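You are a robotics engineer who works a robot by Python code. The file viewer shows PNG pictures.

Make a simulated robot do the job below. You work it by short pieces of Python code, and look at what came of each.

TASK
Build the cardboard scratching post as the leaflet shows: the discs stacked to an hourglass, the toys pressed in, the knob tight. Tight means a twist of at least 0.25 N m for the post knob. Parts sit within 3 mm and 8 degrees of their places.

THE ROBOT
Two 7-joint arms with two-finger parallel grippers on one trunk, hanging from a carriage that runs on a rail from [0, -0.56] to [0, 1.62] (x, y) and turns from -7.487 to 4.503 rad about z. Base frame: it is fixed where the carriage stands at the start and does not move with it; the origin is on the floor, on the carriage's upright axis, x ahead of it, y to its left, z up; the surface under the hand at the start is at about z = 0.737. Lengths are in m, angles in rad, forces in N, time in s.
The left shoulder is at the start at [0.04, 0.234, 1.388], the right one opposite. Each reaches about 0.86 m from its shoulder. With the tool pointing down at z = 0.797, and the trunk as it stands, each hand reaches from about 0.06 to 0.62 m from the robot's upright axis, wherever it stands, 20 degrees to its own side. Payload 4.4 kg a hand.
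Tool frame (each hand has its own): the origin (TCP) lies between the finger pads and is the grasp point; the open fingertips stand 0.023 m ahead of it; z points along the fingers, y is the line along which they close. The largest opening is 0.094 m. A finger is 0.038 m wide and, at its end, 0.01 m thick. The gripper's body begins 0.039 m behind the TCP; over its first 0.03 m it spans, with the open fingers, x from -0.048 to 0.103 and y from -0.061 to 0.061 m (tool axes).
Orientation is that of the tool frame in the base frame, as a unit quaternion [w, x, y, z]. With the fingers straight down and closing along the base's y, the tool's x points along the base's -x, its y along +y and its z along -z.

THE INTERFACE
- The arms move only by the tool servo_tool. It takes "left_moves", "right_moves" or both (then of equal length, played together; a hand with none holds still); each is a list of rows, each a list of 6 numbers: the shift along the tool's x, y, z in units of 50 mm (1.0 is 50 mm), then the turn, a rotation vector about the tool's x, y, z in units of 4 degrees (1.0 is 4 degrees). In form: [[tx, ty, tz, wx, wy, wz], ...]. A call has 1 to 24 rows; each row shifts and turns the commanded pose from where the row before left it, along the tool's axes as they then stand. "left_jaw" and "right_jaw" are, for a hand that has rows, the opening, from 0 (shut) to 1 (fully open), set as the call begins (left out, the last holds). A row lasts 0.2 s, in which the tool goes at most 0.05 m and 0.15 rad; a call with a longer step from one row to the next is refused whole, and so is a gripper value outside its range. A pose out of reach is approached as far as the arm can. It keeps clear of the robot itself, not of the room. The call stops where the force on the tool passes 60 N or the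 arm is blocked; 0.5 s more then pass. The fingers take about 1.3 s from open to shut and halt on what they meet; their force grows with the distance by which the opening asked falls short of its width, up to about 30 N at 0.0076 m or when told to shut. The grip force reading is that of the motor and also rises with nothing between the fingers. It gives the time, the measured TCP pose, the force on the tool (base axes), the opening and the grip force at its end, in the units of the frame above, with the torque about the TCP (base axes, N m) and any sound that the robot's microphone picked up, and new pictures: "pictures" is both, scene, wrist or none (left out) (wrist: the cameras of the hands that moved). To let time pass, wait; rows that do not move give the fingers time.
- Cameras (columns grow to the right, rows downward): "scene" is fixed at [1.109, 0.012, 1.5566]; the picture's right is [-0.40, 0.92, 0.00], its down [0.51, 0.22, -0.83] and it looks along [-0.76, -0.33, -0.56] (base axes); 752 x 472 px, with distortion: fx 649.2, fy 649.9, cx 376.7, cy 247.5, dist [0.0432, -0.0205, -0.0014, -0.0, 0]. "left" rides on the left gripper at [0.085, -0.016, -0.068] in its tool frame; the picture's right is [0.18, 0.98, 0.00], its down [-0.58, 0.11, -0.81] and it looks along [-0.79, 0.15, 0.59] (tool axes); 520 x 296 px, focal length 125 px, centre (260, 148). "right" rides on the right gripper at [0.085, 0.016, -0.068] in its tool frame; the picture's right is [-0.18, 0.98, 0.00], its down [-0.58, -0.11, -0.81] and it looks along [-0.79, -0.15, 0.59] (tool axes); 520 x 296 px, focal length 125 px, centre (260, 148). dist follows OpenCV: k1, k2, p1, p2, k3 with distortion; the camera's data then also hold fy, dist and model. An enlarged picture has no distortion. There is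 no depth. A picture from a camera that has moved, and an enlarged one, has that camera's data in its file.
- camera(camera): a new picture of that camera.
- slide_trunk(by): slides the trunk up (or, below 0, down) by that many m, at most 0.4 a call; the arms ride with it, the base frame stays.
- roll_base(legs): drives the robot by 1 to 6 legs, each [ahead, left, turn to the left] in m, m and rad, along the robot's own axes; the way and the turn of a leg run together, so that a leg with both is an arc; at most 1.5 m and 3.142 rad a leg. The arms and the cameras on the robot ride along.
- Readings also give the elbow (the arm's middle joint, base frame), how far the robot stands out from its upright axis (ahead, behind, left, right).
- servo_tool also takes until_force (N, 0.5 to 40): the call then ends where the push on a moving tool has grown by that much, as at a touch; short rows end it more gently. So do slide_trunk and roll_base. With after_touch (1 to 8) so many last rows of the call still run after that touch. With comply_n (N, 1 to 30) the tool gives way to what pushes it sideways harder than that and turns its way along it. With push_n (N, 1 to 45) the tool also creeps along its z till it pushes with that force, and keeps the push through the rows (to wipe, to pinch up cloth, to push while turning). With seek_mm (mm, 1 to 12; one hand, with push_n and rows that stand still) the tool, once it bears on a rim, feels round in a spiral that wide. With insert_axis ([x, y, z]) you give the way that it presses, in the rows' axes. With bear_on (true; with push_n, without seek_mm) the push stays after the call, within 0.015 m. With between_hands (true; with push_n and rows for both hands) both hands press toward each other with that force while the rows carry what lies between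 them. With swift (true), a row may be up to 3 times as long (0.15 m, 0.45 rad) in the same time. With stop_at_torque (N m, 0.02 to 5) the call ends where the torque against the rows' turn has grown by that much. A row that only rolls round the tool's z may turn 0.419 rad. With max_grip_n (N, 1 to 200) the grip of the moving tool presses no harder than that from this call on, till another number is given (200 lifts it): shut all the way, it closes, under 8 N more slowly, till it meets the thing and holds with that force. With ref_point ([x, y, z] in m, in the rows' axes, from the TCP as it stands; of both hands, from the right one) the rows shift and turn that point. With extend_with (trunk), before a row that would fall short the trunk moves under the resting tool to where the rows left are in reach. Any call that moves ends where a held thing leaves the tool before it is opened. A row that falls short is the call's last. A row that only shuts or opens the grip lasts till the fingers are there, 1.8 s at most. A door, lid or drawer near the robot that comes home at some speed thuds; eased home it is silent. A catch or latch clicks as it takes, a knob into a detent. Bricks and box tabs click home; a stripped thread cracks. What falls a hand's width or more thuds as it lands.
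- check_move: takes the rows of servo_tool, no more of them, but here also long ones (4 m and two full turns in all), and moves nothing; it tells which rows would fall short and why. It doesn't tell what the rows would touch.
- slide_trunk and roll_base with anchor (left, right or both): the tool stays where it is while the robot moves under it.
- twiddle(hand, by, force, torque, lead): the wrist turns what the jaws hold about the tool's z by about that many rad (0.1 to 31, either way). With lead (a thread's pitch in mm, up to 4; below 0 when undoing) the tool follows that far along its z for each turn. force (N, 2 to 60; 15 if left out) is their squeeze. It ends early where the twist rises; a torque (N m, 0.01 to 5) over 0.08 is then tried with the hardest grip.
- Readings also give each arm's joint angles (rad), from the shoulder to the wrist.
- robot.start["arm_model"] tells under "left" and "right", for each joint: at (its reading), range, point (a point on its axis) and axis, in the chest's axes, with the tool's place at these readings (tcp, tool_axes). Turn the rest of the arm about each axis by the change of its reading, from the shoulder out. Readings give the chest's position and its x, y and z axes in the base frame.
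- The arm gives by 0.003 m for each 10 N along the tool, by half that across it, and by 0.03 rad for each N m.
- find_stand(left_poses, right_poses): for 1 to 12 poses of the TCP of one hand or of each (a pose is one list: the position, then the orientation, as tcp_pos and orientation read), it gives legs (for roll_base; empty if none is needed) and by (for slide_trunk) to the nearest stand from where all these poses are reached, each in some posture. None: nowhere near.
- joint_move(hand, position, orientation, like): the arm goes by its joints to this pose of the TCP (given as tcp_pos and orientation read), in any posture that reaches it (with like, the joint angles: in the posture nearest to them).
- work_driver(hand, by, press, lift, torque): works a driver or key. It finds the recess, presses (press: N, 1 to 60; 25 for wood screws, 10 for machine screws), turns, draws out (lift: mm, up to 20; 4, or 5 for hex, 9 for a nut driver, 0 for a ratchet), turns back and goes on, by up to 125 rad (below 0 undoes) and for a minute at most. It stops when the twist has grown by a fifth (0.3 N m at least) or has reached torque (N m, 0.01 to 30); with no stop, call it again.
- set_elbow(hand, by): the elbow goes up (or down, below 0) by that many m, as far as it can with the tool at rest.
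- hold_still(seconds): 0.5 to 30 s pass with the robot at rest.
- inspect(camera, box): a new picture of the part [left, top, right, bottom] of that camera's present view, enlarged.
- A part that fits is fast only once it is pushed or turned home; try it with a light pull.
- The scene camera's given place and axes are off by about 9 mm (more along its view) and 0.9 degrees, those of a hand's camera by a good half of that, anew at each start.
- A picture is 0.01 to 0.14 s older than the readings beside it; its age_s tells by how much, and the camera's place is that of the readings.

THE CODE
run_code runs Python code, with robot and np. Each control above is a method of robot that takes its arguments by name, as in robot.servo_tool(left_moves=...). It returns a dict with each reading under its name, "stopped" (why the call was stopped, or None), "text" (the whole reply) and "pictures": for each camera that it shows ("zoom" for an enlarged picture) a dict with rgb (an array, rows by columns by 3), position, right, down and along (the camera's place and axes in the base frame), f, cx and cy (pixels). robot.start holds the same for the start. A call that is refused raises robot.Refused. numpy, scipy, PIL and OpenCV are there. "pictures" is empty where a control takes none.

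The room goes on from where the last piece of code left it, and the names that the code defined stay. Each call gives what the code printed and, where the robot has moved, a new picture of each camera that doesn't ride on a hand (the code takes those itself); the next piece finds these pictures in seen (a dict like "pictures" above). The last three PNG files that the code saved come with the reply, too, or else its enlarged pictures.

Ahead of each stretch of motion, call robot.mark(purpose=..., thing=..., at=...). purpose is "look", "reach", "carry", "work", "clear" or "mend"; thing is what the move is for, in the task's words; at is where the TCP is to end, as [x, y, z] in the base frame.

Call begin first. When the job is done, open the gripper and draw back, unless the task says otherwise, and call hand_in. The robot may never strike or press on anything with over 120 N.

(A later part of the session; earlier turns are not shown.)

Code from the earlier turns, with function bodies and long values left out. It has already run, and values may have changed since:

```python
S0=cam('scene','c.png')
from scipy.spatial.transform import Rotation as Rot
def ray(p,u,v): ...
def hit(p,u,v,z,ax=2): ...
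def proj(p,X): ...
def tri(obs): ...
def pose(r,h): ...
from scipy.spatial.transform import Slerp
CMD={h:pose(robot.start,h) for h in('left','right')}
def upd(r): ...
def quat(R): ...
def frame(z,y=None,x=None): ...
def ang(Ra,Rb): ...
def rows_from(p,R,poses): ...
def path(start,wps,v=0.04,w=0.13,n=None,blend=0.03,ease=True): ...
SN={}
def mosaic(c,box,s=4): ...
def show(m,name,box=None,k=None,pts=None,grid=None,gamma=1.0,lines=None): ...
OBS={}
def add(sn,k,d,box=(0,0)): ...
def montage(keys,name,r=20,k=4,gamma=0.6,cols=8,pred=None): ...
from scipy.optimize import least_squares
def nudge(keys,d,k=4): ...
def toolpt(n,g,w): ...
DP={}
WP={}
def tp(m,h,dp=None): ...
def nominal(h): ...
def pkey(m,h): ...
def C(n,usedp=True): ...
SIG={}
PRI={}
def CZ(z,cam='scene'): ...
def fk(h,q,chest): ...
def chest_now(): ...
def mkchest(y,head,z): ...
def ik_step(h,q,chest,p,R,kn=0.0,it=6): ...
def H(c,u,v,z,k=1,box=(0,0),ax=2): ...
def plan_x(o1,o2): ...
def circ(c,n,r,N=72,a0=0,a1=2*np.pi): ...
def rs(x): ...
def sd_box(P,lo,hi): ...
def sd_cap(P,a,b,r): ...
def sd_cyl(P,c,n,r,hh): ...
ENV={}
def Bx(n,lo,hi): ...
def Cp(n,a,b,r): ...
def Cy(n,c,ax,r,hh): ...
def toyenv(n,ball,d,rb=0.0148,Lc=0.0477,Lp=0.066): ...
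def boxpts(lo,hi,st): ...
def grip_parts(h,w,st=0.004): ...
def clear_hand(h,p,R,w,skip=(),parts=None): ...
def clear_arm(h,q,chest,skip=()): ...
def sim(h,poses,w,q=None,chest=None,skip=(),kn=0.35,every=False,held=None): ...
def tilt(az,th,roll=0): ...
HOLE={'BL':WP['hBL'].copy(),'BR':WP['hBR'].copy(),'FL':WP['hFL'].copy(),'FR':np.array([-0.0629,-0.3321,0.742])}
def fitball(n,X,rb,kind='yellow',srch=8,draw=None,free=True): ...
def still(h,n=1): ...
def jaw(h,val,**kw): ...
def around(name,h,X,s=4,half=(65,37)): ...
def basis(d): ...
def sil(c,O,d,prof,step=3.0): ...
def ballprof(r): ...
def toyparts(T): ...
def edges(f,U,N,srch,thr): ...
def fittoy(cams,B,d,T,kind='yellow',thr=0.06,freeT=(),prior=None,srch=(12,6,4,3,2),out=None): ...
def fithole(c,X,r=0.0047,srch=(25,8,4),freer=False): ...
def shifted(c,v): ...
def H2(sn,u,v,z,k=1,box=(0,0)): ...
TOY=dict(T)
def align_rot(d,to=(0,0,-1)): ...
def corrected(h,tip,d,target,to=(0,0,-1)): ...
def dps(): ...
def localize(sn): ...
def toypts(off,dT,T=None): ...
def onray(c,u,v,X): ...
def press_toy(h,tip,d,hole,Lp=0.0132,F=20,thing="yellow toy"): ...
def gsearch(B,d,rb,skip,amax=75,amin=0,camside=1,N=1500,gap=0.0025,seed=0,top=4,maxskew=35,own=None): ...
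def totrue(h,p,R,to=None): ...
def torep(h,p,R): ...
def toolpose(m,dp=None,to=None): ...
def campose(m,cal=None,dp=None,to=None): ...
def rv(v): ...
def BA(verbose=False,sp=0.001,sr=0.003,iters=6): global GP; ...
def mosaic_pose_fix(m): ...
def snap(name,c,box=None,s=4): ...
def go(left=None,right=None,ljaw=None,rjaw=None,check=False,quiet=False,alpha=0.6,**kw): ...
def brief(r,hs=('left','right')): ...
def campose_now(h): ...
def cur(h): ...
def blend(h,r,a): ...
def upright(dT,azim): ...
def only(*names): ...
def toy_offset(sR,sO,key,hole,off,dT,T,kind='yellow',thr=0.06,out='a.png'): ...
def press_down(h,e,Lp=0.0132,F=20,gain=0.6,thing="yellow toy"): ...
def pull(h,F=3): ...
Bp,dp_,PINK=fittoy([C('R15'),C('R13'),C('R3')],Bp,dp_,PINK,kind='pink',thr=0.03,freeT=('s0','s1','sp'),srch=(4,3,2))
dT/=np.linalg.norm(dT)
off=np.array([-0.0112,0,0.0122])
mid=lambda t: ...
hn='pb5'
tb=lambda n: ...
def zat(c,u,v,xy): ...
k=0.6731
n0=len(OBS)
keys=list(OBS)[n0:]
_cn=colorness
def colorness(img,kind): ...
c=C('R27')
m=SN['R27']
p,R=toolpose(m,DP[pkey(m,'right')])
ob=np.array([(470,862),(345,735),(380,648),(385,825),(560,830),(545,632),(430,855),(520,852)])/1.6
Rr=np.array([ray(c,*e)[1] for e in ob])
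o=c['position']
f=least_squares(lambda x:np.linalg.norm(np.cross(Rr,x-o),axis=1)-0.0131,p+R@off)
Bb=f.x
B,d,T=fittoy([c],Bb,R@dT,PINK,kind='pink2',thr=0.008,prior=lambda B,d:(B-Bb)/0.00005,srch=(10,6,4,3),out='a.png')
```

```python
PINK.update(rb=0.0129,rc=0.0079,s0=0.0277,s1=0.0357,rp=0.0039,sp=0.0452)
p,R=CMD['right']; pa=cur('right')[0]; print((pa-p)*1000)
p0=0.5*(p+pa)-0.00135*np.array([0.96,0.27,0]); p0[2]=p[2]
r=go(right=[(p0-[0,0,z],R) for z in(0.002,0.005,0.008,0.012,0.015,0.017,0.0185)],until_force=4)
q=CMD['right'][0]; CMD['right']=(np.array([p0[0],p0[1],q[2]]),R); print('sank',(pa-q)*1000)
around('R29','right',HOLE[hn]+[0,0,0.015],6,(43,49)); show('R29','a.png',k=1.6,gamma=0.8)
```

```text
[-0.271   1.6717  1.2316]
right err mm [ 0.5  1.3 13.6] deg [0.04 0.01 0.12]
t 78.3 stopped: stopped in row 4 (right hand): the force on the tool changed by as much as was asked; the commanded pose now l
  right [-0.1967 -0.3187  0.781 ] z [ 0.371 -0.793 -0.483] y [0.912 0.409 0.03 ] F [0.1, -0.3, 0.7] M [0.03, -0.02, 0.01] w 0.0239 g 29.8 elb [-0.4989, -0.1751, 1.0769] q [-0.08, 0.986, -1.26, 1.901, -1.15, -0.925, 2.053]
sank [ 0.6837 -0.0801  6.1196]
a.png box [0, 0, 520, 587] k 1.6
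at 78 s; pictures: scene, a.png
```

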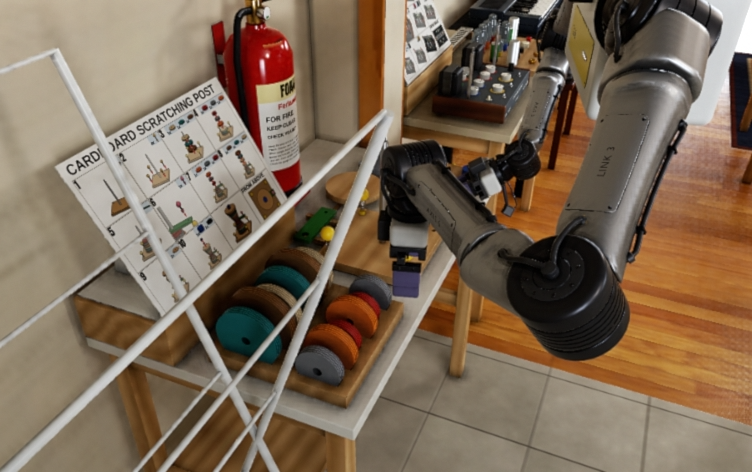

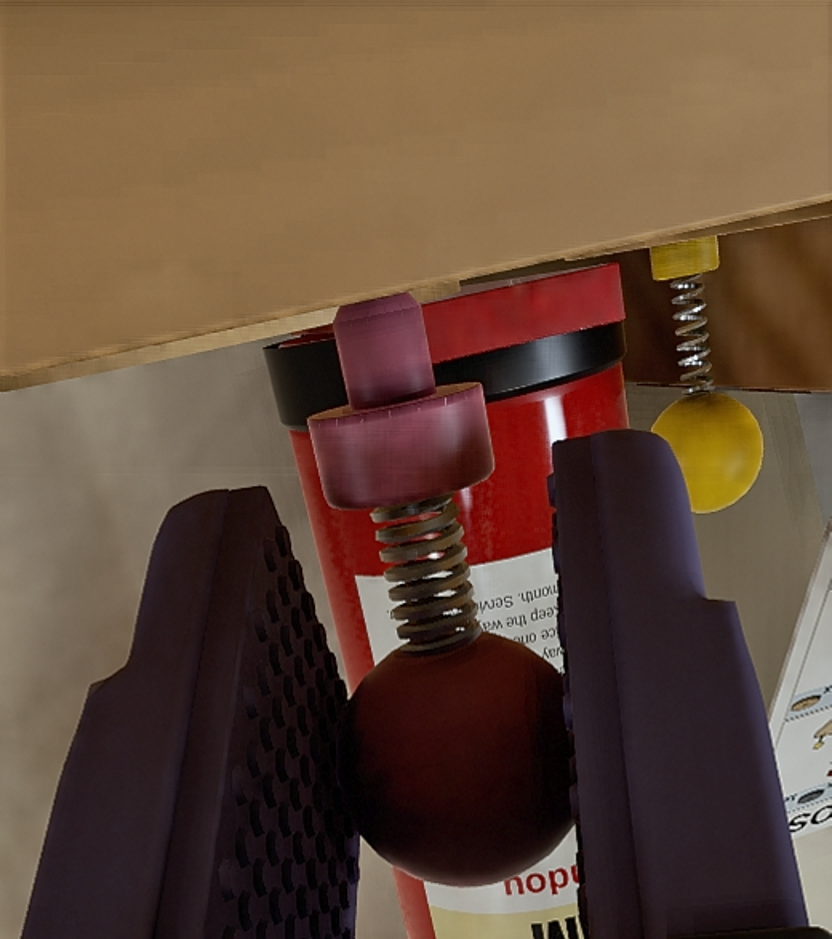

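```python
p,R=CMD['right']; ax=(R.T@[0,0,-1.]).tolist(); pa=cur('right')[0]
r=upd(robot.servo_tool(right_moves=[[0]*6]*3,push_n=6,seek_mm=4,insert_axis=ax)); print(r['text'][-500:]); brief(r,['right'])
CMD['right']=cur('right'); print((CMD['right'][0]-pa)*1000)
around('R30','right',HOLE[hn]+[0,0,0.015],6,(43,49)); show('R30','a.png',k=1.6,gamma=0.8)
```

```text
s allow a turn about the tool's z of: [1.047, -5.236]
the right tool went since the first touch: [0.0001, -0.0021, -0.0089]
trunk travel left (down, up): [-0.446, 0.324]
robot x, y, heading: [0.0012, 0.0034, -1.288]
stands out: [0.383, 0.094, 0.622, 0.604]
chest position: [0.0004, 0.0005, 1.3087]
chest axes: [[0.2775, -0.9607, 0.0], [0.9607, 0.2775, 0.0], [0.0, 0.0, 1.0]]
stopped in row 3 (right hand): it sank and bears again, or is held from two sides; the commanded pose is now the measured one
t 82.9 stopped: stopped in row 3 (right hand): it sank and bears again, or is held from two sides; the commanded pose is now t
  right [-0.1963 -0.3198  0.7715] z [ 0.374 -0.794 -0.479] y [0.911 0.41  0.032] F [0.1, 0.8, 1.0] M [0.0, 0.0, 0.0] w 0.0239 g 29.8 elb [-0.4972, -0.174, 1.073] q [-0.082, 0.967, -1.253, 1.864, -1.171, -0.913, 2.075]
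[ 0.1399 -2.0126 -8.9232]
a.png box [0, 0, 521, 588] k 1.6
at 83 s; pictures: scene, a.png
```

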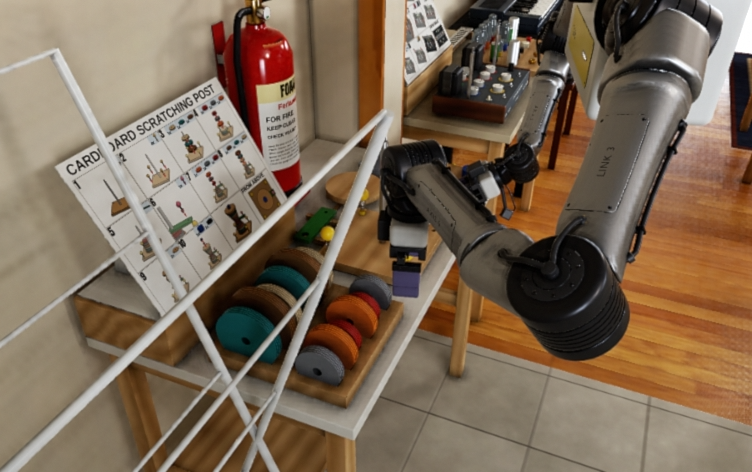

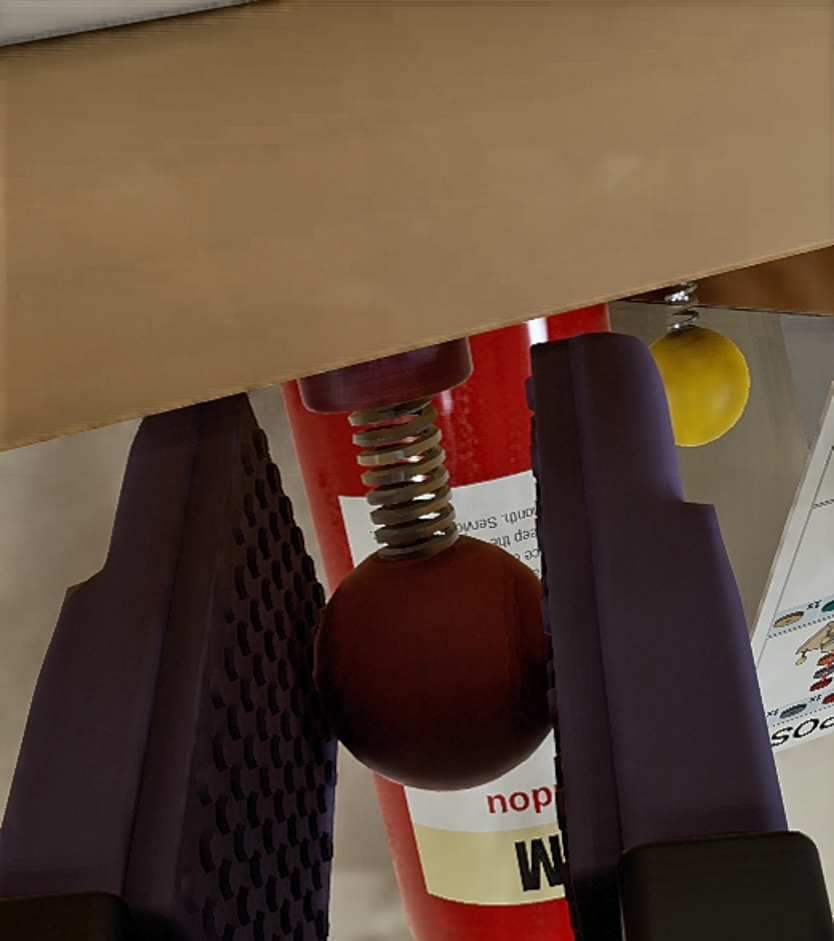

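```python
Bx('pboard',[-0.3893,-0.4385,0.717],[-0.1393,-0.2993,0.7392]); Bx('table',[-0.4178,-0.80,0.69],[0.498,-0.270,0.7188]); Bx('tray',[-0.3975,-0.615,0.717],[-0.268,-0.483,0.751])
Bx('base',[-0.0840,-0.5285,0.717],[0.1357,-0.3092,0.7434]); POST=(WP['hBR']+WP['hFL']+WP['hBL']+WP['hFR'])/4; Cp('post',POST,[POST[0],POST[1],0.996],0.008); print(POST)
for n in('BL','BR','FL','FR'): HOLE[n]=WP['h'+n].copy()
for n in('BL','BR','FL'): toyenv('T'+n,HOLE[n]+[0,0,0.0516],[0,0,-1])
toyenv('pink',HOLE['pb5']+[0,0,0.0357],[0,0,-1],0.013,0.0317,0.045)
Cy('knob',[-0.346,-0.332,0.751],[0,0,1],0.021,0.013); Cy('washer',[-0.269,-0.344,0.743],[0,0,1],0.02,0.004)
B4,d4,_=fittoy([C(s) for s in('R2','ZA','R9')],WP['Y4'],[0.13,0.98,-0.14],TOY,srch=(6,4,3,2)); toyenv('Y4',B4,d4,Lp=0.0648)
c=C('R9'); print('tray corner',H(c,812,10,0.7188,k),H(c,805,5,0.751,k),'table edge',H(c,905,10,0.7188,k),H(c,1000,160,0.7188,k))
g4=gsearch(B4,d4,0.0149,['Y4'],amax=85,amin=55,N=800,top=3,maxskew=45,own=ENV['Y4'],gap=0.003)
g4c=gsearch(B4,d4,0.0149,['Y4'],amax=85,amin=55,N=800,top=3,maxskew=45,own=ENV['Y4'],camside=-1,gap=0.003)
for g in(g4[0],g4c[0]):
    _,x,pg,Rg=g; off=Rg.T@(B4-pg); dT=Rg.T@d4
    for a in(75,90,105,120):
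        Ri=upright(dT,a); pi_=HOLE['FR']+[0,0,TOY['s1']]-Ri@off
        print(a,round(np.degrees(ang(Rg,Ri))),[(round(a*1000,1),b,c) for a,b,c in clear_hand('right',pi_,Ri,0.036,['Y4'])[:4]])
```

```text
[ 0.0256 -0.4188  0.7433]
B [-0.4094 -0.4383  0.7329] d [ 0.1381  0.9802 -0.1417] tip [-0.4005 -0.3748  0.7237] n [145, 45, 0, 105, 32, 0, 209, 103, 81] med 0.5 {}
tray corner [-0.3962 -0.484   0.7188] [-0.3826 -0.4809  0.751 ] table edge [-0.4186 -0.4576  0.7188] [-0.4182 -0.3874  0.7188]
alpha 85 roll -4 skew 31 xb 10.0 zb 14.0  clear 3.5 margin 9.0 z [ 0.06 -0.06 -1.  ] x [ 0.62  0.78 -0.01] [(3.5, 'f-', 'table'), (3.8, 'f+', 'pboard'), (6.5, 'f+', 'table')]
alpha 81 roll -5 skew 37 xb 8.1 zb 13.1  clear 3.5 margin 9.9 z [ 0.08  0.01 -1.  ] x [0.69 0.72 0.06] [(3.5, 'f-', 'table'), (3.5, 'f+', 'table'), (4.3, 'f+', 'pboard')]
alpha 55 roll -42 skew 23 xb 4.9 zb 18.6  clear 3.5 margin 4.4 z [ 0.61  0.4  -0.69] x [0.06 0.84 0.54] [(3.5, 'f-', 'table'), (3.5, 'f+', 'pboard'), (5.4, 'f+', 'tray')]
alpha 81 roll -0 skew 37 xb -7.6 zb 13.0  clear 3.5 margin 10.0 z [ 0.    0.01 -1.  ] x [-0.71 -0.7  -0.01] [(3.5, 'f-', 'table'), (4.3, 'f+', 'table'), (4.5, 'f-', 'pboard')]
alpha 85 roll 2 skew 32 xb -9.1 zb 13.1  clear 3.5 margin 9.9 z [-0.04 -0.05 -1.  ] x [-0.64 -0.76  0.06] [(3.5, 'f+', 'table'), (3.5, 'f-', 'pboard'), (3.5, 'f-', 'table')]
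alpha 55 roll -41 skew 23 xb 5.6 zb 18.6  clear 3.5 margin 4.4 z [ 0.6   0.4  -0.69] x [-0.06 -0.84 -0.54] [(3.5, 'f-', 'pboard'), (3.5, 'f+', 'table'), (12.4, 'f-', 'table')]
75 83 [(6.4, 'cam', 'table'), (24.7, 'f-', 'base'), (27.3, 'cam', 'base'), (41.8, 'body', 'table')]
90 82 [(17.4, 'cam', 'table'), (24.7, 'f-', 'base'), (40.8, 'body', 'base'), (41.8, 'body', 'table')]
105 84 [(24.7, 'f-', 'base'), (27.3, 'cam', 'table'), (38.0, 'body', 'base'), (41.2, 'body', 'table')]
120 87 [(24.7, 'f-', 'base'), (30.5, 'cam', 'table'), (32.3, 'body', 'pboard'), (37.7, 'body', 'base')]
75 82 [(24.2, 'f+', 'base'), (37.9, 'box', 'base'), (40.9, 'body', 'table'), (41.9, 'box', 'table')]
90 82 [(24.2, 'f+', 'base'), (40.3, 'body', 'base'), (40.9, 'body', 'table'), (41.9, 'box', 'table')]
105 84 [(24.2, 'f+', 'base'), (37.3, 'body', 'base'), (40.3, 'body', 'table'), (41.9, 'box', 'table')]
120 89 [(24.2, 'f+', 'base'), (32.3, 'body', 'pboard'), (36.9, 'body', 'base'), (39.4, 'box', 'base')]
at 83 s; pictures: none, as the robot has not moved
```

```python
Sc=CZ(S0); print('table2',hit(Sc,510,140,0.72),hit(Sc,403,122,0.72))
Bx('table2',[-1.7,-0.9,0.0],[-0.66,-0.26,0.93])
Rg=frame([0.05,0,-1],x=[0.665,0.747,0]); off=np.array([0.0088,0,0.0132]); pg=B4-Rg@off
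print(pg,Rg.T@d4,[(round(a*1000,1),b,c) for a,b,c in clear_hand('right',pg,Rg,0.037)[:6]])
p,R=CMD['right']; out=(p-R[:,2]*0.028+[0,0,0.022],R); pre=(pg+[0,0,0.032],Rg)
ps=path((p,R),[out,(np.array([-0.30,-0.35,0.845]),tilt(85,25)),(pg+[0.01,0.01,0.065],Rg),pre],blend=0.02)
q=sim('right',ps,0.038); q=sim('right',[(pg,Rg)],0.037,q=q); sim('right',ps,0.038,skip=only('table2','wall'))
go(right=ps,check=True)
```

```text
table2 [-0.6398 -0.2928  0.72  ] [-0.6278 -0.6226  0.72  ]
[-0.4159 -0.4449  0.7457] [ 0.8195 -0.5535  0.1484] [(3.7, 'f-', 'Y4'), (3.7, 'f+', 'Y4'), (3.8, 'f-', 'table'), (4.0, 'f+', 'table'), (4.5, 'f+', 'pboard'), (7.9, 'f+', 'tray')]
right 16 rows; ikerr 0.0000 maxdq 0.20 lim 0.30 q [ 0.14  1.24 -0.92  1.55  1.2  -0.81  1.3 ] elb [-0.535 -0.237  1.166] [(7.4, 'f+', 'pink', 0), (9.1, 'f-', 'pink', 0), (10.2, 'f+', 'tray', 15), (13.6, 'f-', 'Y4', 15), (15.2, 'f+', 'Y4', 15), (17.6, 'f+', 'pboard', 15), (22.0, 'f-', 'pboard', 0)]
right 1 rows; ikerr 0.0000 maxdq 0.10 lim 1.07 q [ 0.15  1.16 -0.93  1.44  1.19 -0.79  1.25] elb [-0.522 -0.237  1.14 ] [(3.7, 'f-', 'Y4', 0), (3.7, 'f+', 'Y4', 0), (3.8, 'f-', 'table', 0), (4.0, 'f+', 'table', 0), (4.5, 'f+', 'pboard', 0), (7.9, 'f+', 'tray', 0), (26.7, 'f-', 'pboard', 0)]
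right 16 rows; ikerr 0.0000 maxdq 0.20 lim 0.30 q [ 0.14  1.24 -0.92  1.55  1.2  -0.81  1.3 ] elb [-0.535 -0.237  1.166] [(104.8, 'wrist', 'wall', 15), (127.8, 'fore', 'wall', 15), (132.8, 'neck', 'wall', 15), (157.6, 'wrist', 'table2', 15), (159.1, 'fore', 'table2', 15), (161.5, 'fore0', 'table2', 15), (172.6, 'elbow', 'table2', 0)]
every row is in reach
at 83 s; pictures: scene
```

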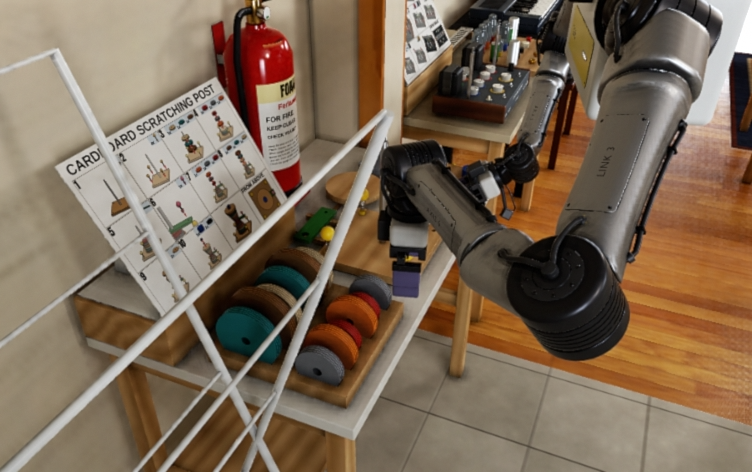

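```python
robot.mark(purpose="clear",thing="pink toy",at=out[0].tolist())
r=jaw('right',0.40)
robot.mark(purpose="reach",thing="yellow toy",at=pg.tolist())
pre=(pg+[0,0,0.036],Rg); ps=path(CMD['right'],[out,(np.array([-0.30,-0.35,0.845]),tilt(85,25)),(pg+[0.01,0.01,0.07],Rg),pre],blend=0.02)
r=go(right=ps,alpha=0.3)
snap('R31','right',[0,0,520,222]); 
c=C('R31'); show('R31','a.png',pts=proj(c,[B4,WP['pb1'],WP['pb2'],WP['pb3'],WP['pbc1'],B4+d4*0.0648]))
```

```text
t 83.6 stopped: None
  right [-0.1963 -0.3197  0.7715] z [ 0.374 -0.794 -0.479] y [0.911 0.41  0.032] F [0.3, -0.3, 1.0] M [0.0, 0.04, -0.01] w 0.0381 g 0.1 elb [-0.4972, -0.174, 1.073] q [-0.082, 0.967, -1.253, 1.862, -1.171, -0.913, 2.075]
right err mm [-0.2  0.7  0.7] deg [-0.18  0.05  0.17]
t 87.2 stopped: None
  right [-0.4164 -0.4447  0.783 ] z [ 0.047 -0.003 -0.999] y [ 0.748 -0.662  0.037] F [-0.4, 0.6, -0.4] M [0.04, -0.01, -0.01] w 0.0381 g 0.1 elb [-0.5362, -0.2468, 1.1843] q [0.257, 1.271, -1.084, 1.562, 1.223, -0.766, 1.328]
a.png box [0, 0, 2080, 888] k 0.6731
at 87 s; pictures: scene, a.png
```

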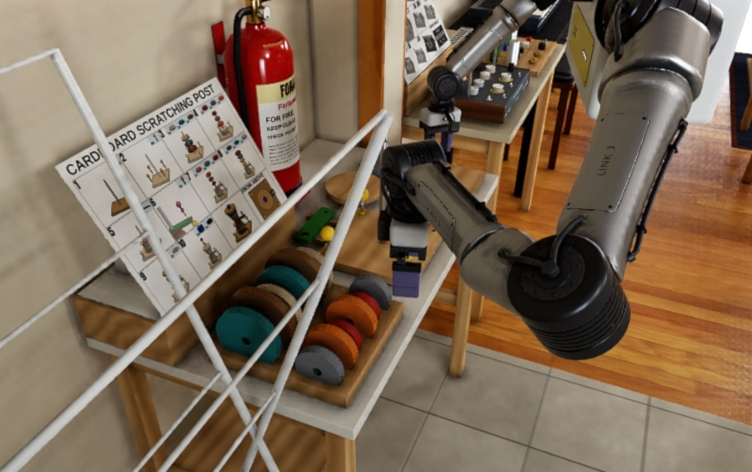

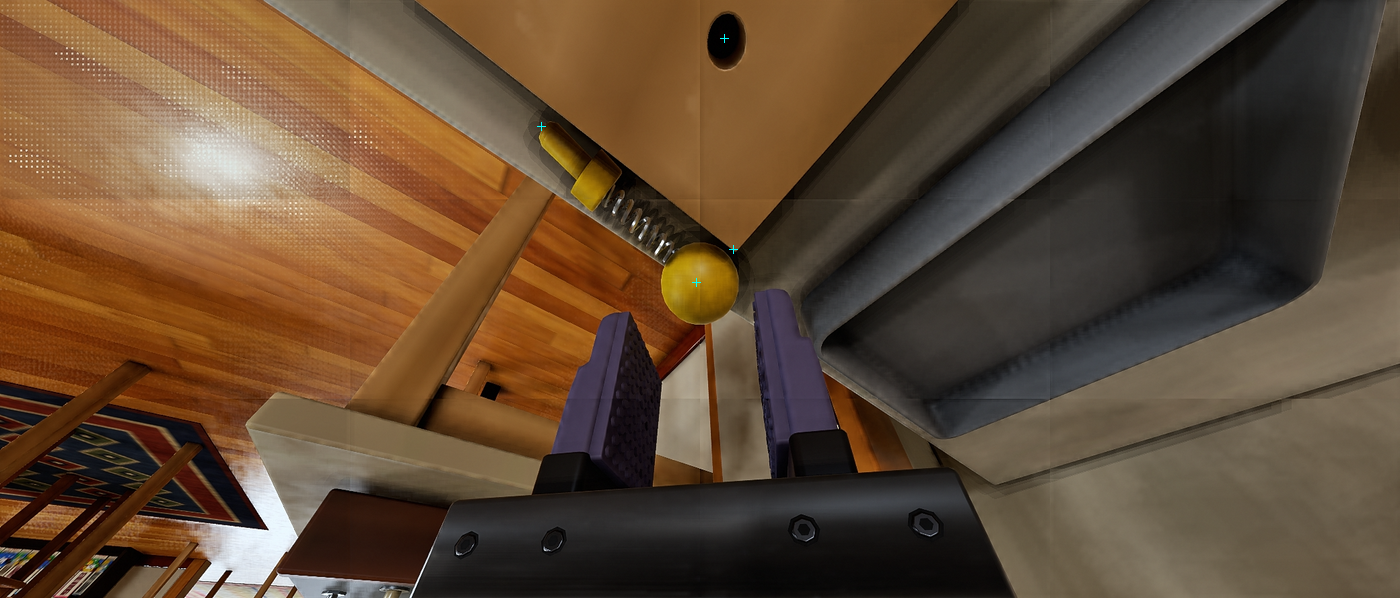

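```python
add('R31',k,{'pb1':(726.5,41),'pbc1':(736,251)})
uv,_,_=fitball('R31',B4,0.0149,srch=10); OBS[('R31','Y4')]=uv
BA(sp=0.001); m=SN['R31']; pt,Rt=toolpose(m,DP[pkey(m,'right')]); print((pt-CMD['right'][0])*1000, WP['Y4'],WP['pbc1'])
B4,d4,_=fittoy([C(s) for s in('R31','R9','ZA')],WP['Y4'],d4,TOY,srch=(10,6,4,3,2),out='a.png'); toyenv('Y4',B4,d4,Lp=0.0648)
c=C('R31'); print('tray bottom',H(c,802,318,0.7188,k),H(c,850,245,0.7188,k),'rim',H(c,822,348,0.751,k),H(c,870,280,0.751,k),H(c,935,435,0.751,k))
pg=B4-Rg@off; print(pg,[(round(a*1000,1),b,c) for a,b,c in clear_hand('right',pg,Rg,0.038)[:6]],[(round(a*1000,1),b,c) for a,b,c in clear_hand('right',pg,Rg,0.0298,only('Y4'))[:2]])
Q=np.vstack([grip_parts('right',0.028)[n] for n in('f+','f-')])@Rg.T+pg; print('spring gap when shut',sd_cap(Q,B4+d4*0.016,B4+d4*0.045,0.0043).min())
```

```text
R31 ball uv [1038.1  423.7] r at that range 14.91 mm inl 58 centre for rb [-0.4095 -0.4394  0.7334]
BA n 192 median 0.33 big: []
[ 0.0493  1.3682 -0.5701] [-0.4089 -0.4386  0.7337] [-0.3888 -0.4385  0.7392]
B [-0.409  -0.4386  0.7337] d [ 0.132   0.9792 -0.1544] tip [-0.4004 -0.3751  0.7237] n [158, 30, 67, 212, 108, 88, 93, 36, 0] med 0.41 {}
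tmp.png box [738, 117, 1156, 542] k 1.1166
tmp.png box [1252, 0, 1539, 388] k 1.627
tmp.png box [222, 54, 505, 270] k 1.6511
tray bottom [-0.401  -0.4954  0.7188] [-0.3664 -0.4819  0.7188] rim [-0.3935 -0.4875  0.751 ] [-0.3656 -0.4748  0.751 ] [-0.3961 -0.5944  0.751 ]
[-0.4155 -0.4451  0.7466] [(4.2, 'f-', 'Y4'), (4.2, 'f+', 'Y4'), (4.7, 'f-', 'table'), (4.9, 'f+', 'table'), (5.1, 'f+', 'pboard'), (7.0, 'f+', 'tray')] [(0.1, 'f-', 'Y4'), (0.1, 'f+', 'Y4')]
spring gap when shut 0.001494481723822062
at 87 s; pictures: a.png
```

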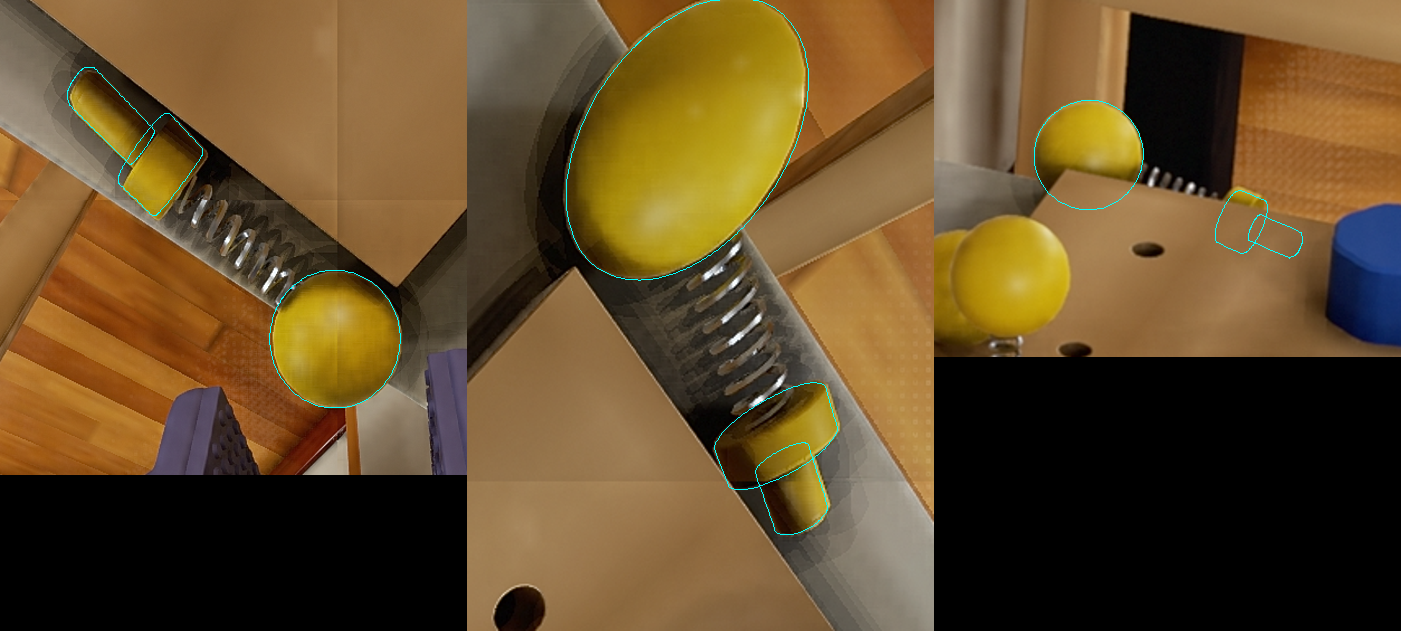

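```python
CMD['right']=(CMD['right'][0]+0.7*(pt-CMD['right'][0]),CMD['right'][1])
pg=pg-[0,0,0.0005]
r=go(right=[(pg+[0,0,s],Rg) for s in(0.024,0.012,0.004,0)],until_force=3,alpha=0.3)
snap('R32','right',[160,20,330,168])
B,d,_=fittoy([C('R32')],B4,d4,TOY,srch=(14,8,4,3),out='a.png'); p,R=toolpose(SN['R32']); print('ball in tool',R.T@(B-p),R.T@d); show('R32','b.png')
```

```text
right err mm [ 0.3 -0.5 -0.2] deg [-0.28  0.07  0.16]
t 89.1 stopped: None
  right [-0.4149 -0.4462  0.7463] z [ 0.049 -0.006 -0.999] y [ 0.748 -0.662  0.041] F [0.3, 0.2, 0.2] M [0.0, -0.01, 0.01] w 0.0381 g 0.1 elb [-0.5235, -0.2516, 1.1496] q [0.25, 1.185, -1.089, 1.447, 1.215, -0.737, 1.281]
B [-0.41   -0.4406  0.7326] d [ 0.1518  0.9822 -0.1109] tip [-0.4002 -0.377   0.7254] n [178, 101, 148] med 0.71 {}
tmp.png box [31, 107, 529, 569] k 1.7335
ball in tool [0.0066 0.0008 0.0134] [ 0.8329 -0.5413  0.1148]
b.png box [0, 0, 680, 592] k 1.6892
at 89 s; pictures: scene, a.png, b.png
```

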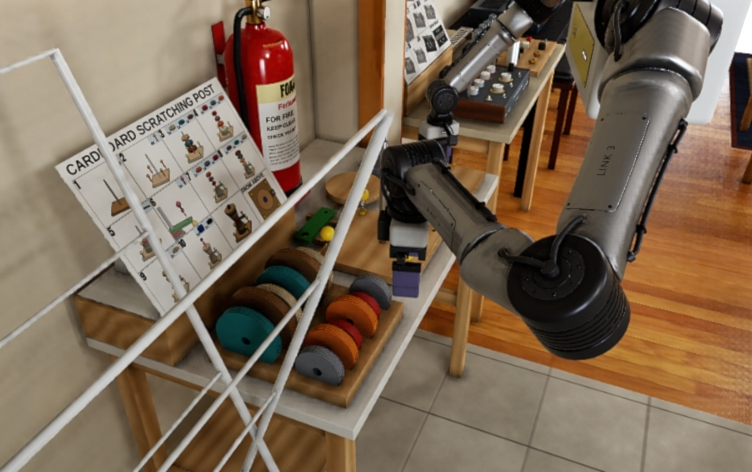

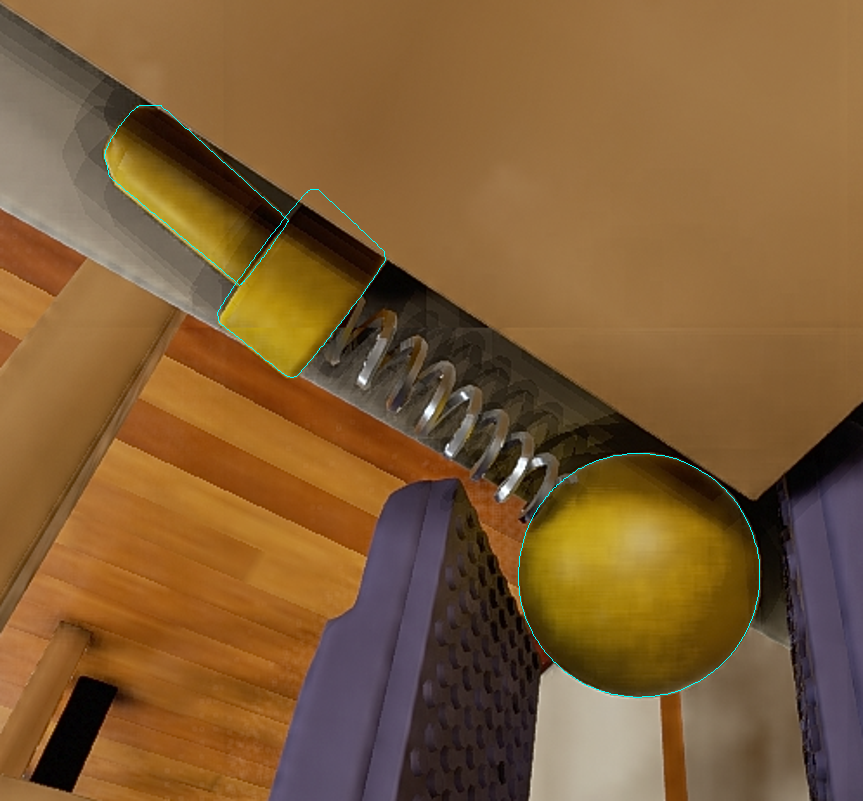

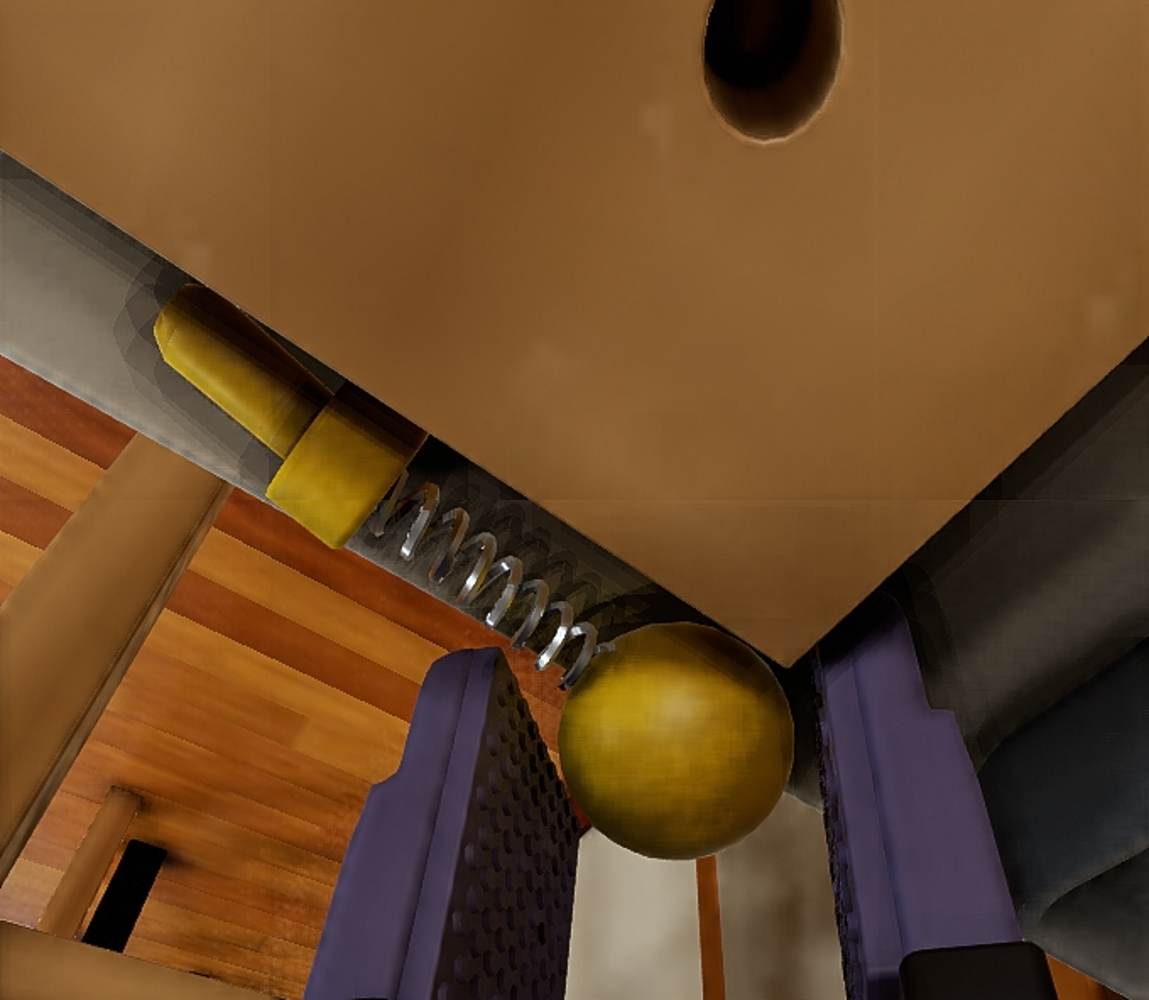

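```python
r=jaw('right',0.0)
snap('R33','right',[160,20,330,168])
B,d,_=fittoy([C('R33')],B,d,TOY,srch=(14,8,4,3),out='a.png',prior=lambda B,d:[(d[2]+0.145)/0.002]); p,R=toolpose(SN['R33']); off=R.T@(B-p); dT=R.T@d; print('ball in tool',off,dT)
ENV.pop('Y4')
hn='FR'; pg,Rg=CMD['right']; Ri=upright(dT,112); pi_=HOLE[hn]+[0,0,TOY['s1']]-Ri@off
sl=Slerp([0,1],Rot.from_matrix([Rg,Ri])); mid=lambda t: sl(t).as_matrix()
ps=[(pg+[0,0,0.008],Rg),(pg+[0,0,0.025],Rg)]
ps+=path(ps[-1],[(pg+[0.005,0.005,0.07],mid(0.1)),(np.array([-0.27,-0.35,0.875]),mid(0.6)),(pi_+[-0.05,0.005,0.07],Ri),(pi_+[0,0,0.022],Ri)],blend=0.025)
q=sim('right',ps,0.028,held=toypts(off,dT)); sim('right',[(pi_,Ri)],0.028,q=q); sim('right',ps[4:],0.028,held=toypts(off,dT),skip=only('pink','knob','post','table','TFL')); go(right=ps,check=True)
```

```text
t 89.9 stopped: None
  right [-0.4152 -0.4461  0.7463] z [ 0.049 -0.006 -0.999] y [ 0.748 -0.662  0.041] F [0.5, -0.9, 0.0] M [0.02, -0.01, 0.01] w 0.0276 g 29.7 elb [-0.5235, -0.2516, 1.1496] q [0.248, 1.185, -1.089, 1.447, 1.215, -0.737, 1.281]
B [-0.4107 -0.4397  0.7325] d [ 0.1687  0.9792 -0.1128] tip [-0.3998 -0.3763  0.7252] n [173, 99, 131] med 0.75 {}
tmp.png box [27, 100, 524, 568] k 1.7097
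ball in tool [ 0.0069 -0.0001  0.0134] [ 0.8418 -0.5269  0.1172]
right 17 rows; ikerr 0.0000 maxdq 0.35 lim 0.29 q [-0.25  0.6  -0.98  1.83 -1.59 -0.94  2.51] elb [-0.412 -0.097  0.991] [(2.7, 'f+', 'pboard', 0), (4.9, 'held', 'pboard', 0), (7.4, 'held', 'table', 0), (8.6, 'held', 'base', 16), (11.7, 'f+', 'tray', 0), (12.1, 'f-', 'table', 0), (12.2, 'f+', 'table', 0)]
right 1 rows; ikerr 0.0000 maxdq 0.09 lim 0.42 q [-0.22  0.57 -1.    1.74 -1.63 -0.96  2.58] elb [-0.404 -0.101  0.986] [(23.7, 'cam', 'table', 0), (27.5, 'f-', 'base', 0), (35.9, 'body', 'pboard', 0), (36.6, 'body', 'base', 0), (39.3, 'body', 'table', 0), (47.6, 'f+', 'base', 0), (52.1, 'f-', 'table', 0)]
right 13 rows; ikerr 0.0000 maxdq 0.65 lim 0.29 q [-0.23  0.6  -0.99  1.83 -1.58 -0.96  2.51] elb [-0.413 -0.101  0.992] [(14.2, 'held', 'pink', 7), (25.2, 'held', 'knob', 1), (32.7, 'cam', 'table', 12), (33.2, 'held', 'table', 12), (51.8, 'f-', 'pink', 7), (55.2, 'f-', 'knob', 2), (61.3, 'body', 'table', 12)]
every row is in reach
at 90 s; pictures: scene, a.png
```

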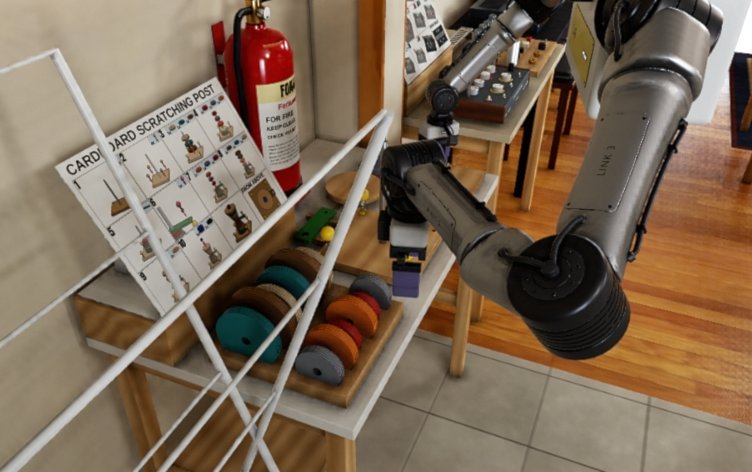

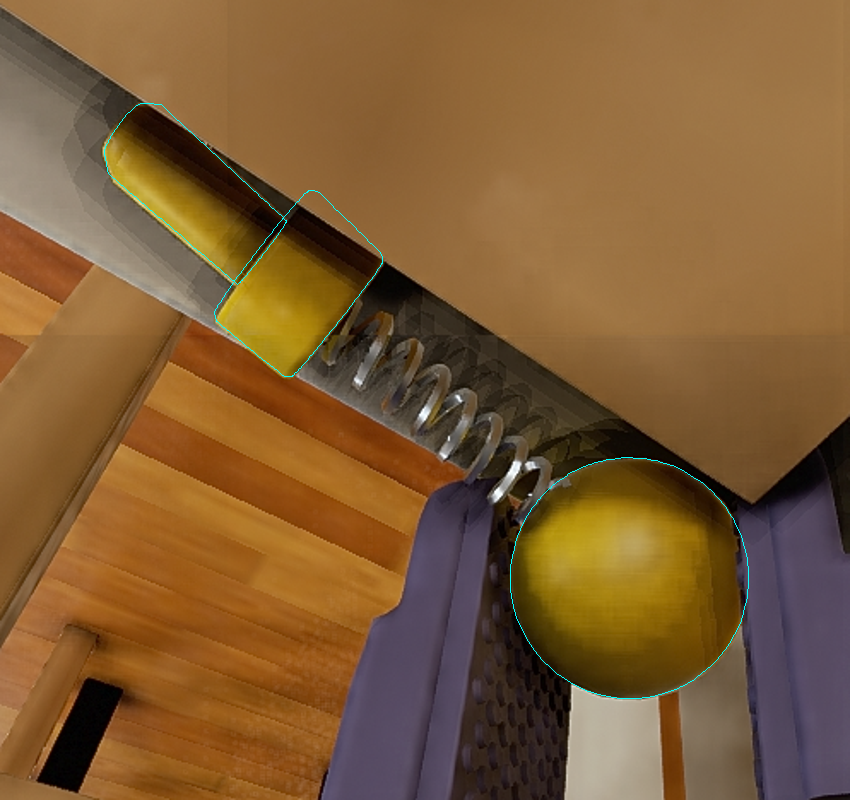

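```python
ps=[(pg+[0,0,0.008],Rg),(pg+[0,0,0.025],Rg)]
ps+=path(ps[-1],[(pg+[0.005,0.005,0.075],mid(0.1)),(np.array([-0.27,-0.345,0.885]),mid(0.55)),(pi_+[-0.06,0.008,0.085],mid(0.97)),(pi_+[0,0,0.022],Ri)],blend=0.025)
sim('right',ps,0.028,held=toypts(off,dT),skip=only('pink','knob','post','TFL'))
robot.mark(purpose="carry",thing="yellow toy",at=pi_.tolist())
r=go(right=ps,alpha=0.2)
snap('R34','right',[0,0,520,222]); around('S34','scene',HOLE[hn]+[0,0,0.03],6,(62,38)); around('R35','right',HOLE[hn]+[0,0,0.03],6,(86,49))
c=C('R34'); show('R34','a.png',pts=proj(c,[HOLE[hn],WP['cFR'],WP['cFL'],WP['pbc3'],WP['greyh'],WP['tanh']])); show('R35','b.png',k=1.3,pts=proj(C('R35'),[HOLE[hn]]),gamma=0.8); show('S34','c.png',k=1.5,pts=proj(C('S34'),[HOLE[hn]]))
```

```text
right 17 rows; ikerr 0.0000 maxdq 0.36 lim 0.23 q [-0.22  0.61 -1.01  1.83 -1.57 -0.97  2.51] elb [-0.414 -0.105  0.992] [(28.3, 'held', 'pink', 11), (31.9, 'held', 'knob', 4), (46.4, 'cam', 'knob', 0), (59.2, 'f-', 'knob', 5), (61.9, 'f-', 'pink', 11), (64.5, 'body', 'pink', 15), (96.8, 'neck', 'pink', 16)]
right err mm [-0.4 -1.8  0.9] deg [ 0.11 -0.13  0.15]
t 93.8 stopped: None
  right [-0.0709 -0.3222  0.8258] z [ 0.376 -0.919 -0.118] y [0.807 0.262 0.529] F [0.5, -0.4, 0.1] M [0.0, -0.02, 0.01] w 0.0276 g 30.1 elb [-0.4186, -0.1402, 0.9998] q [-0.117, 0.658, -1.154, 1.834, -1.494, -1.072, 2.508]
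a.png box [0, 0, 2080, 888] k 0.6731
b.png box [0, 0, 1032, 588] k 1.3
c.png box [0, 0, 760, 472] k 1.5
at 94 s; pictures: scene, a.png, b.png, c.png
```

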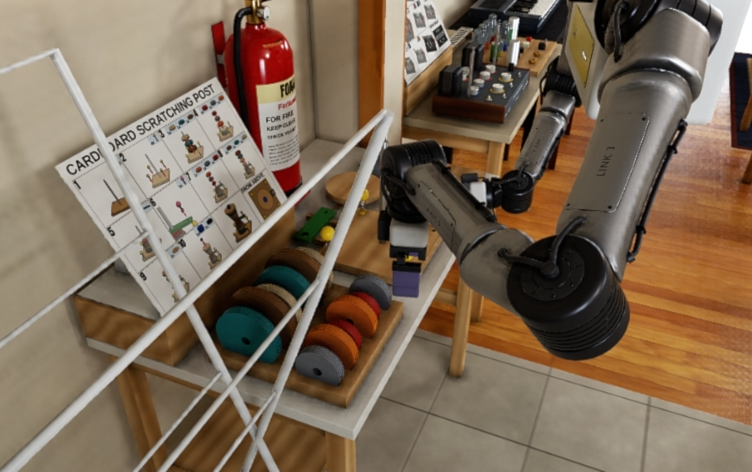

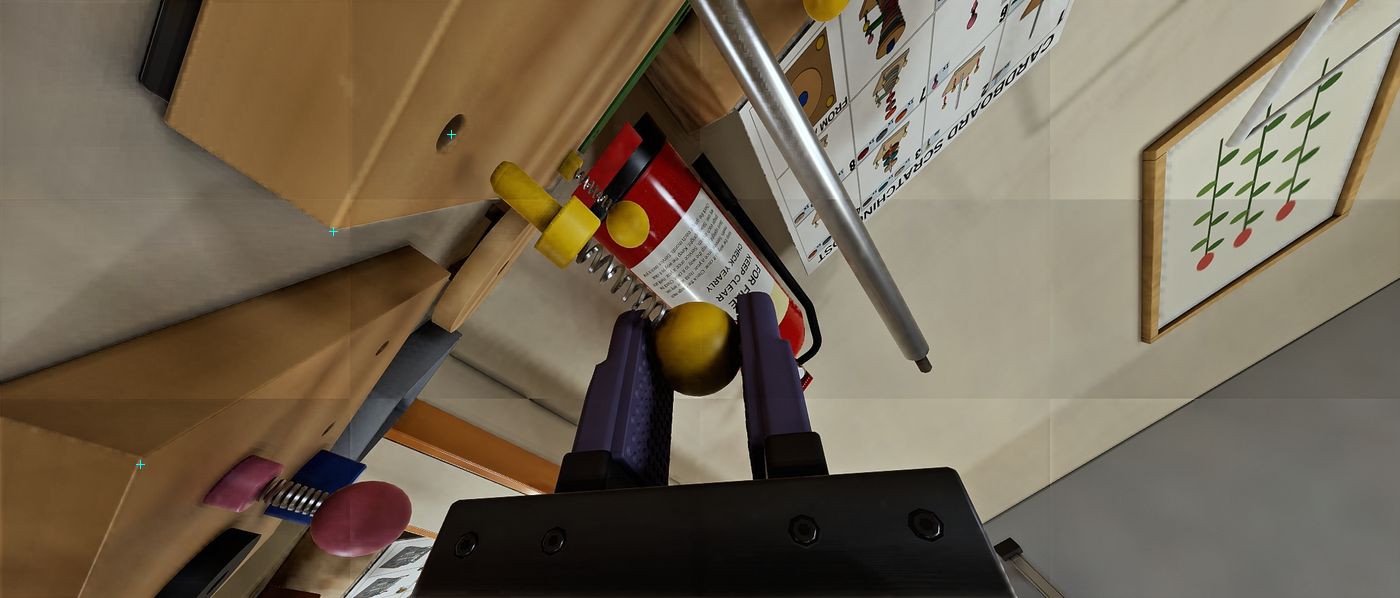

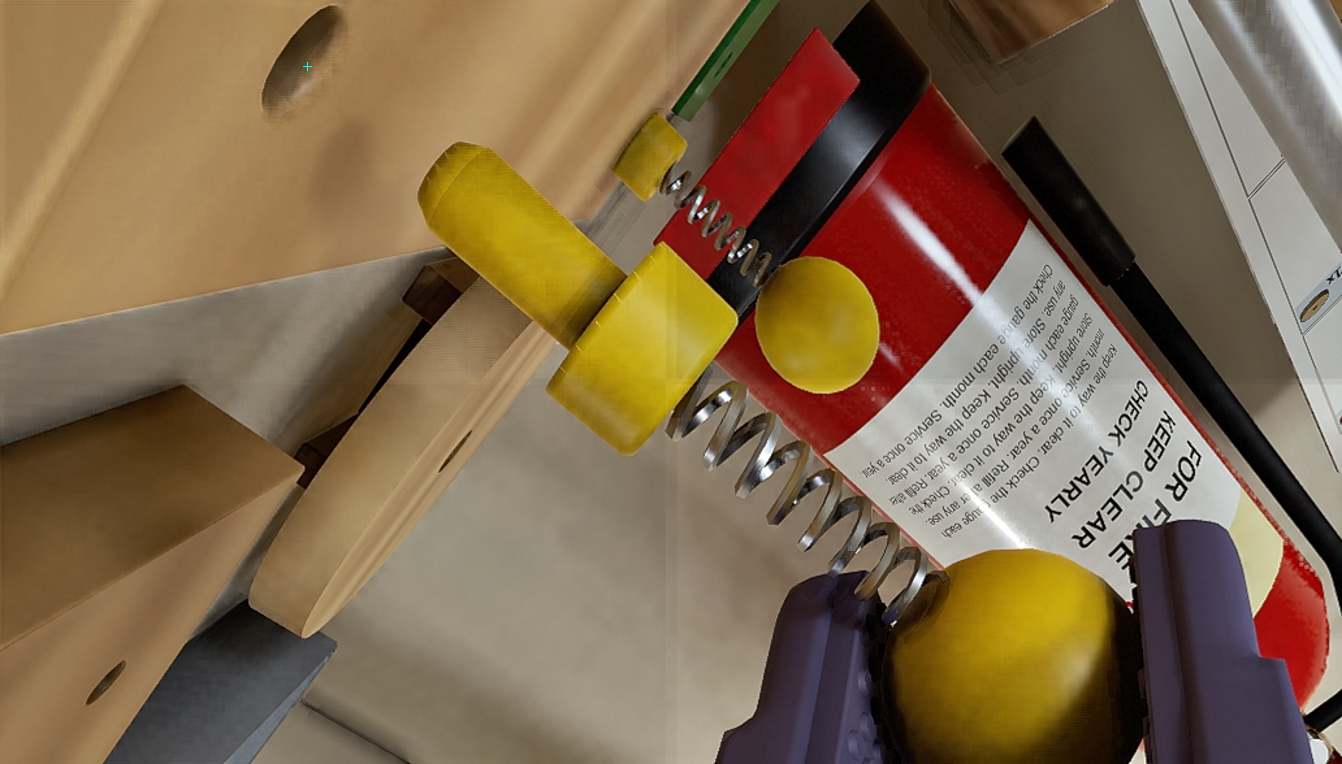

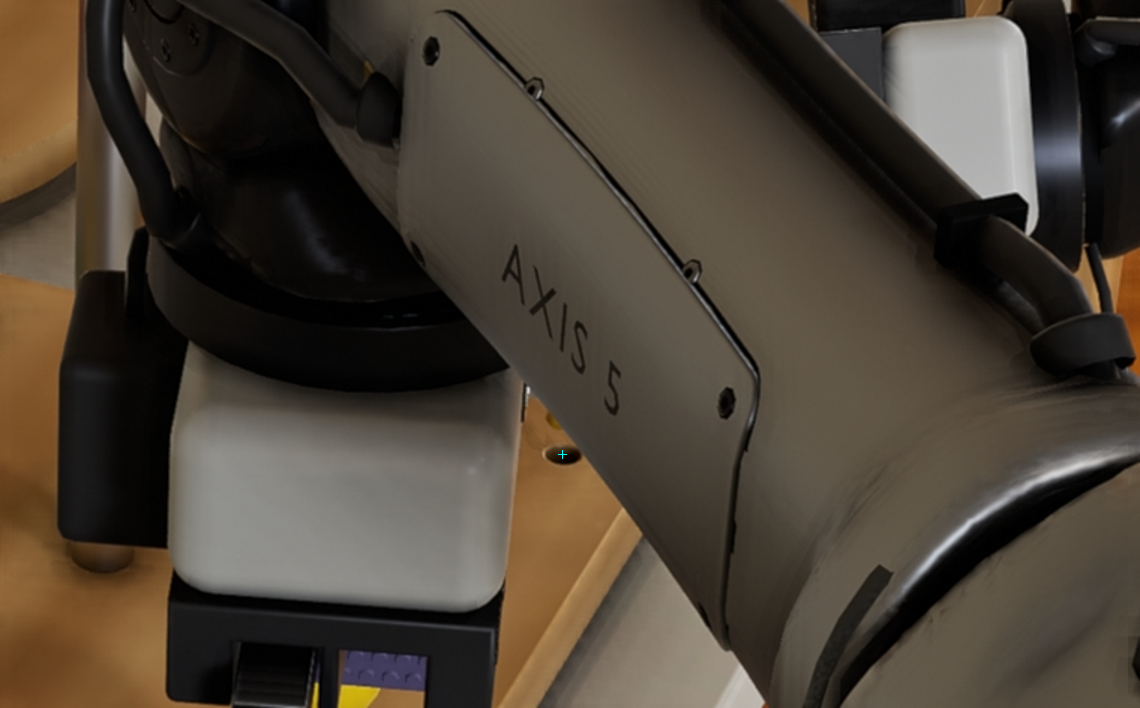

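```python
add('R35',1.3,{'hFR':(305,62)}); add('S34',1.5,{'hFR':(562,455)})
tip,d=toy_offset('R35','S34','hFR',HOLE[hn],off,dT,TOY)
tip1,d1=toy_offset('R35',None,'hFR',HOLE[hn],off,dT,TOY,out='b.png')
cS=onray(C('S34'),*OBS[('S34','hFR')],HOLE[hn]); Bq=tip-d*TOY['sp']
show(cS,'c.png',[340,250,410,320],k=10,gamma=0.7,lines=[proj(cS,Bq+sil(cS,Bq,d,toyparts(TOY)[2],1)[0]@np.stack(basis(d)))])
print((cur('right')[0]-CMD['right'][0])*1000)
```

```text
B [-0.0622 -0.3331  0.8174] d [ 0.012   0.037  -0.9992] tip [-0.0614 -0.3307  0.7526] n [89, 98, 151, 0, 0, 24] med 0.44 {}
tmp.png box [260, 48, 945, 588] k 1.0219
tmp.png box [280, 31, 483, 347] k 2.5309
tip-hole mm [0.62 0.2  9.33]
B [-0.0621 -0.333   0.8174] d [ 0.0125  0.0401 -0.9991] tip [-0.0613 -0.3304  0.7526] n [88, 97, 152] med 0.49 {}
tmp.png box [260, 48, 946, 588] k 1.4816
tip-hole mm [0.67 0.42 9.35]
c.png box [340, 250, 410, 320] k 10
[-0.3181 -1.4186  0.6803]
at 94 s; pictures: a.png, b.png, c.png
```

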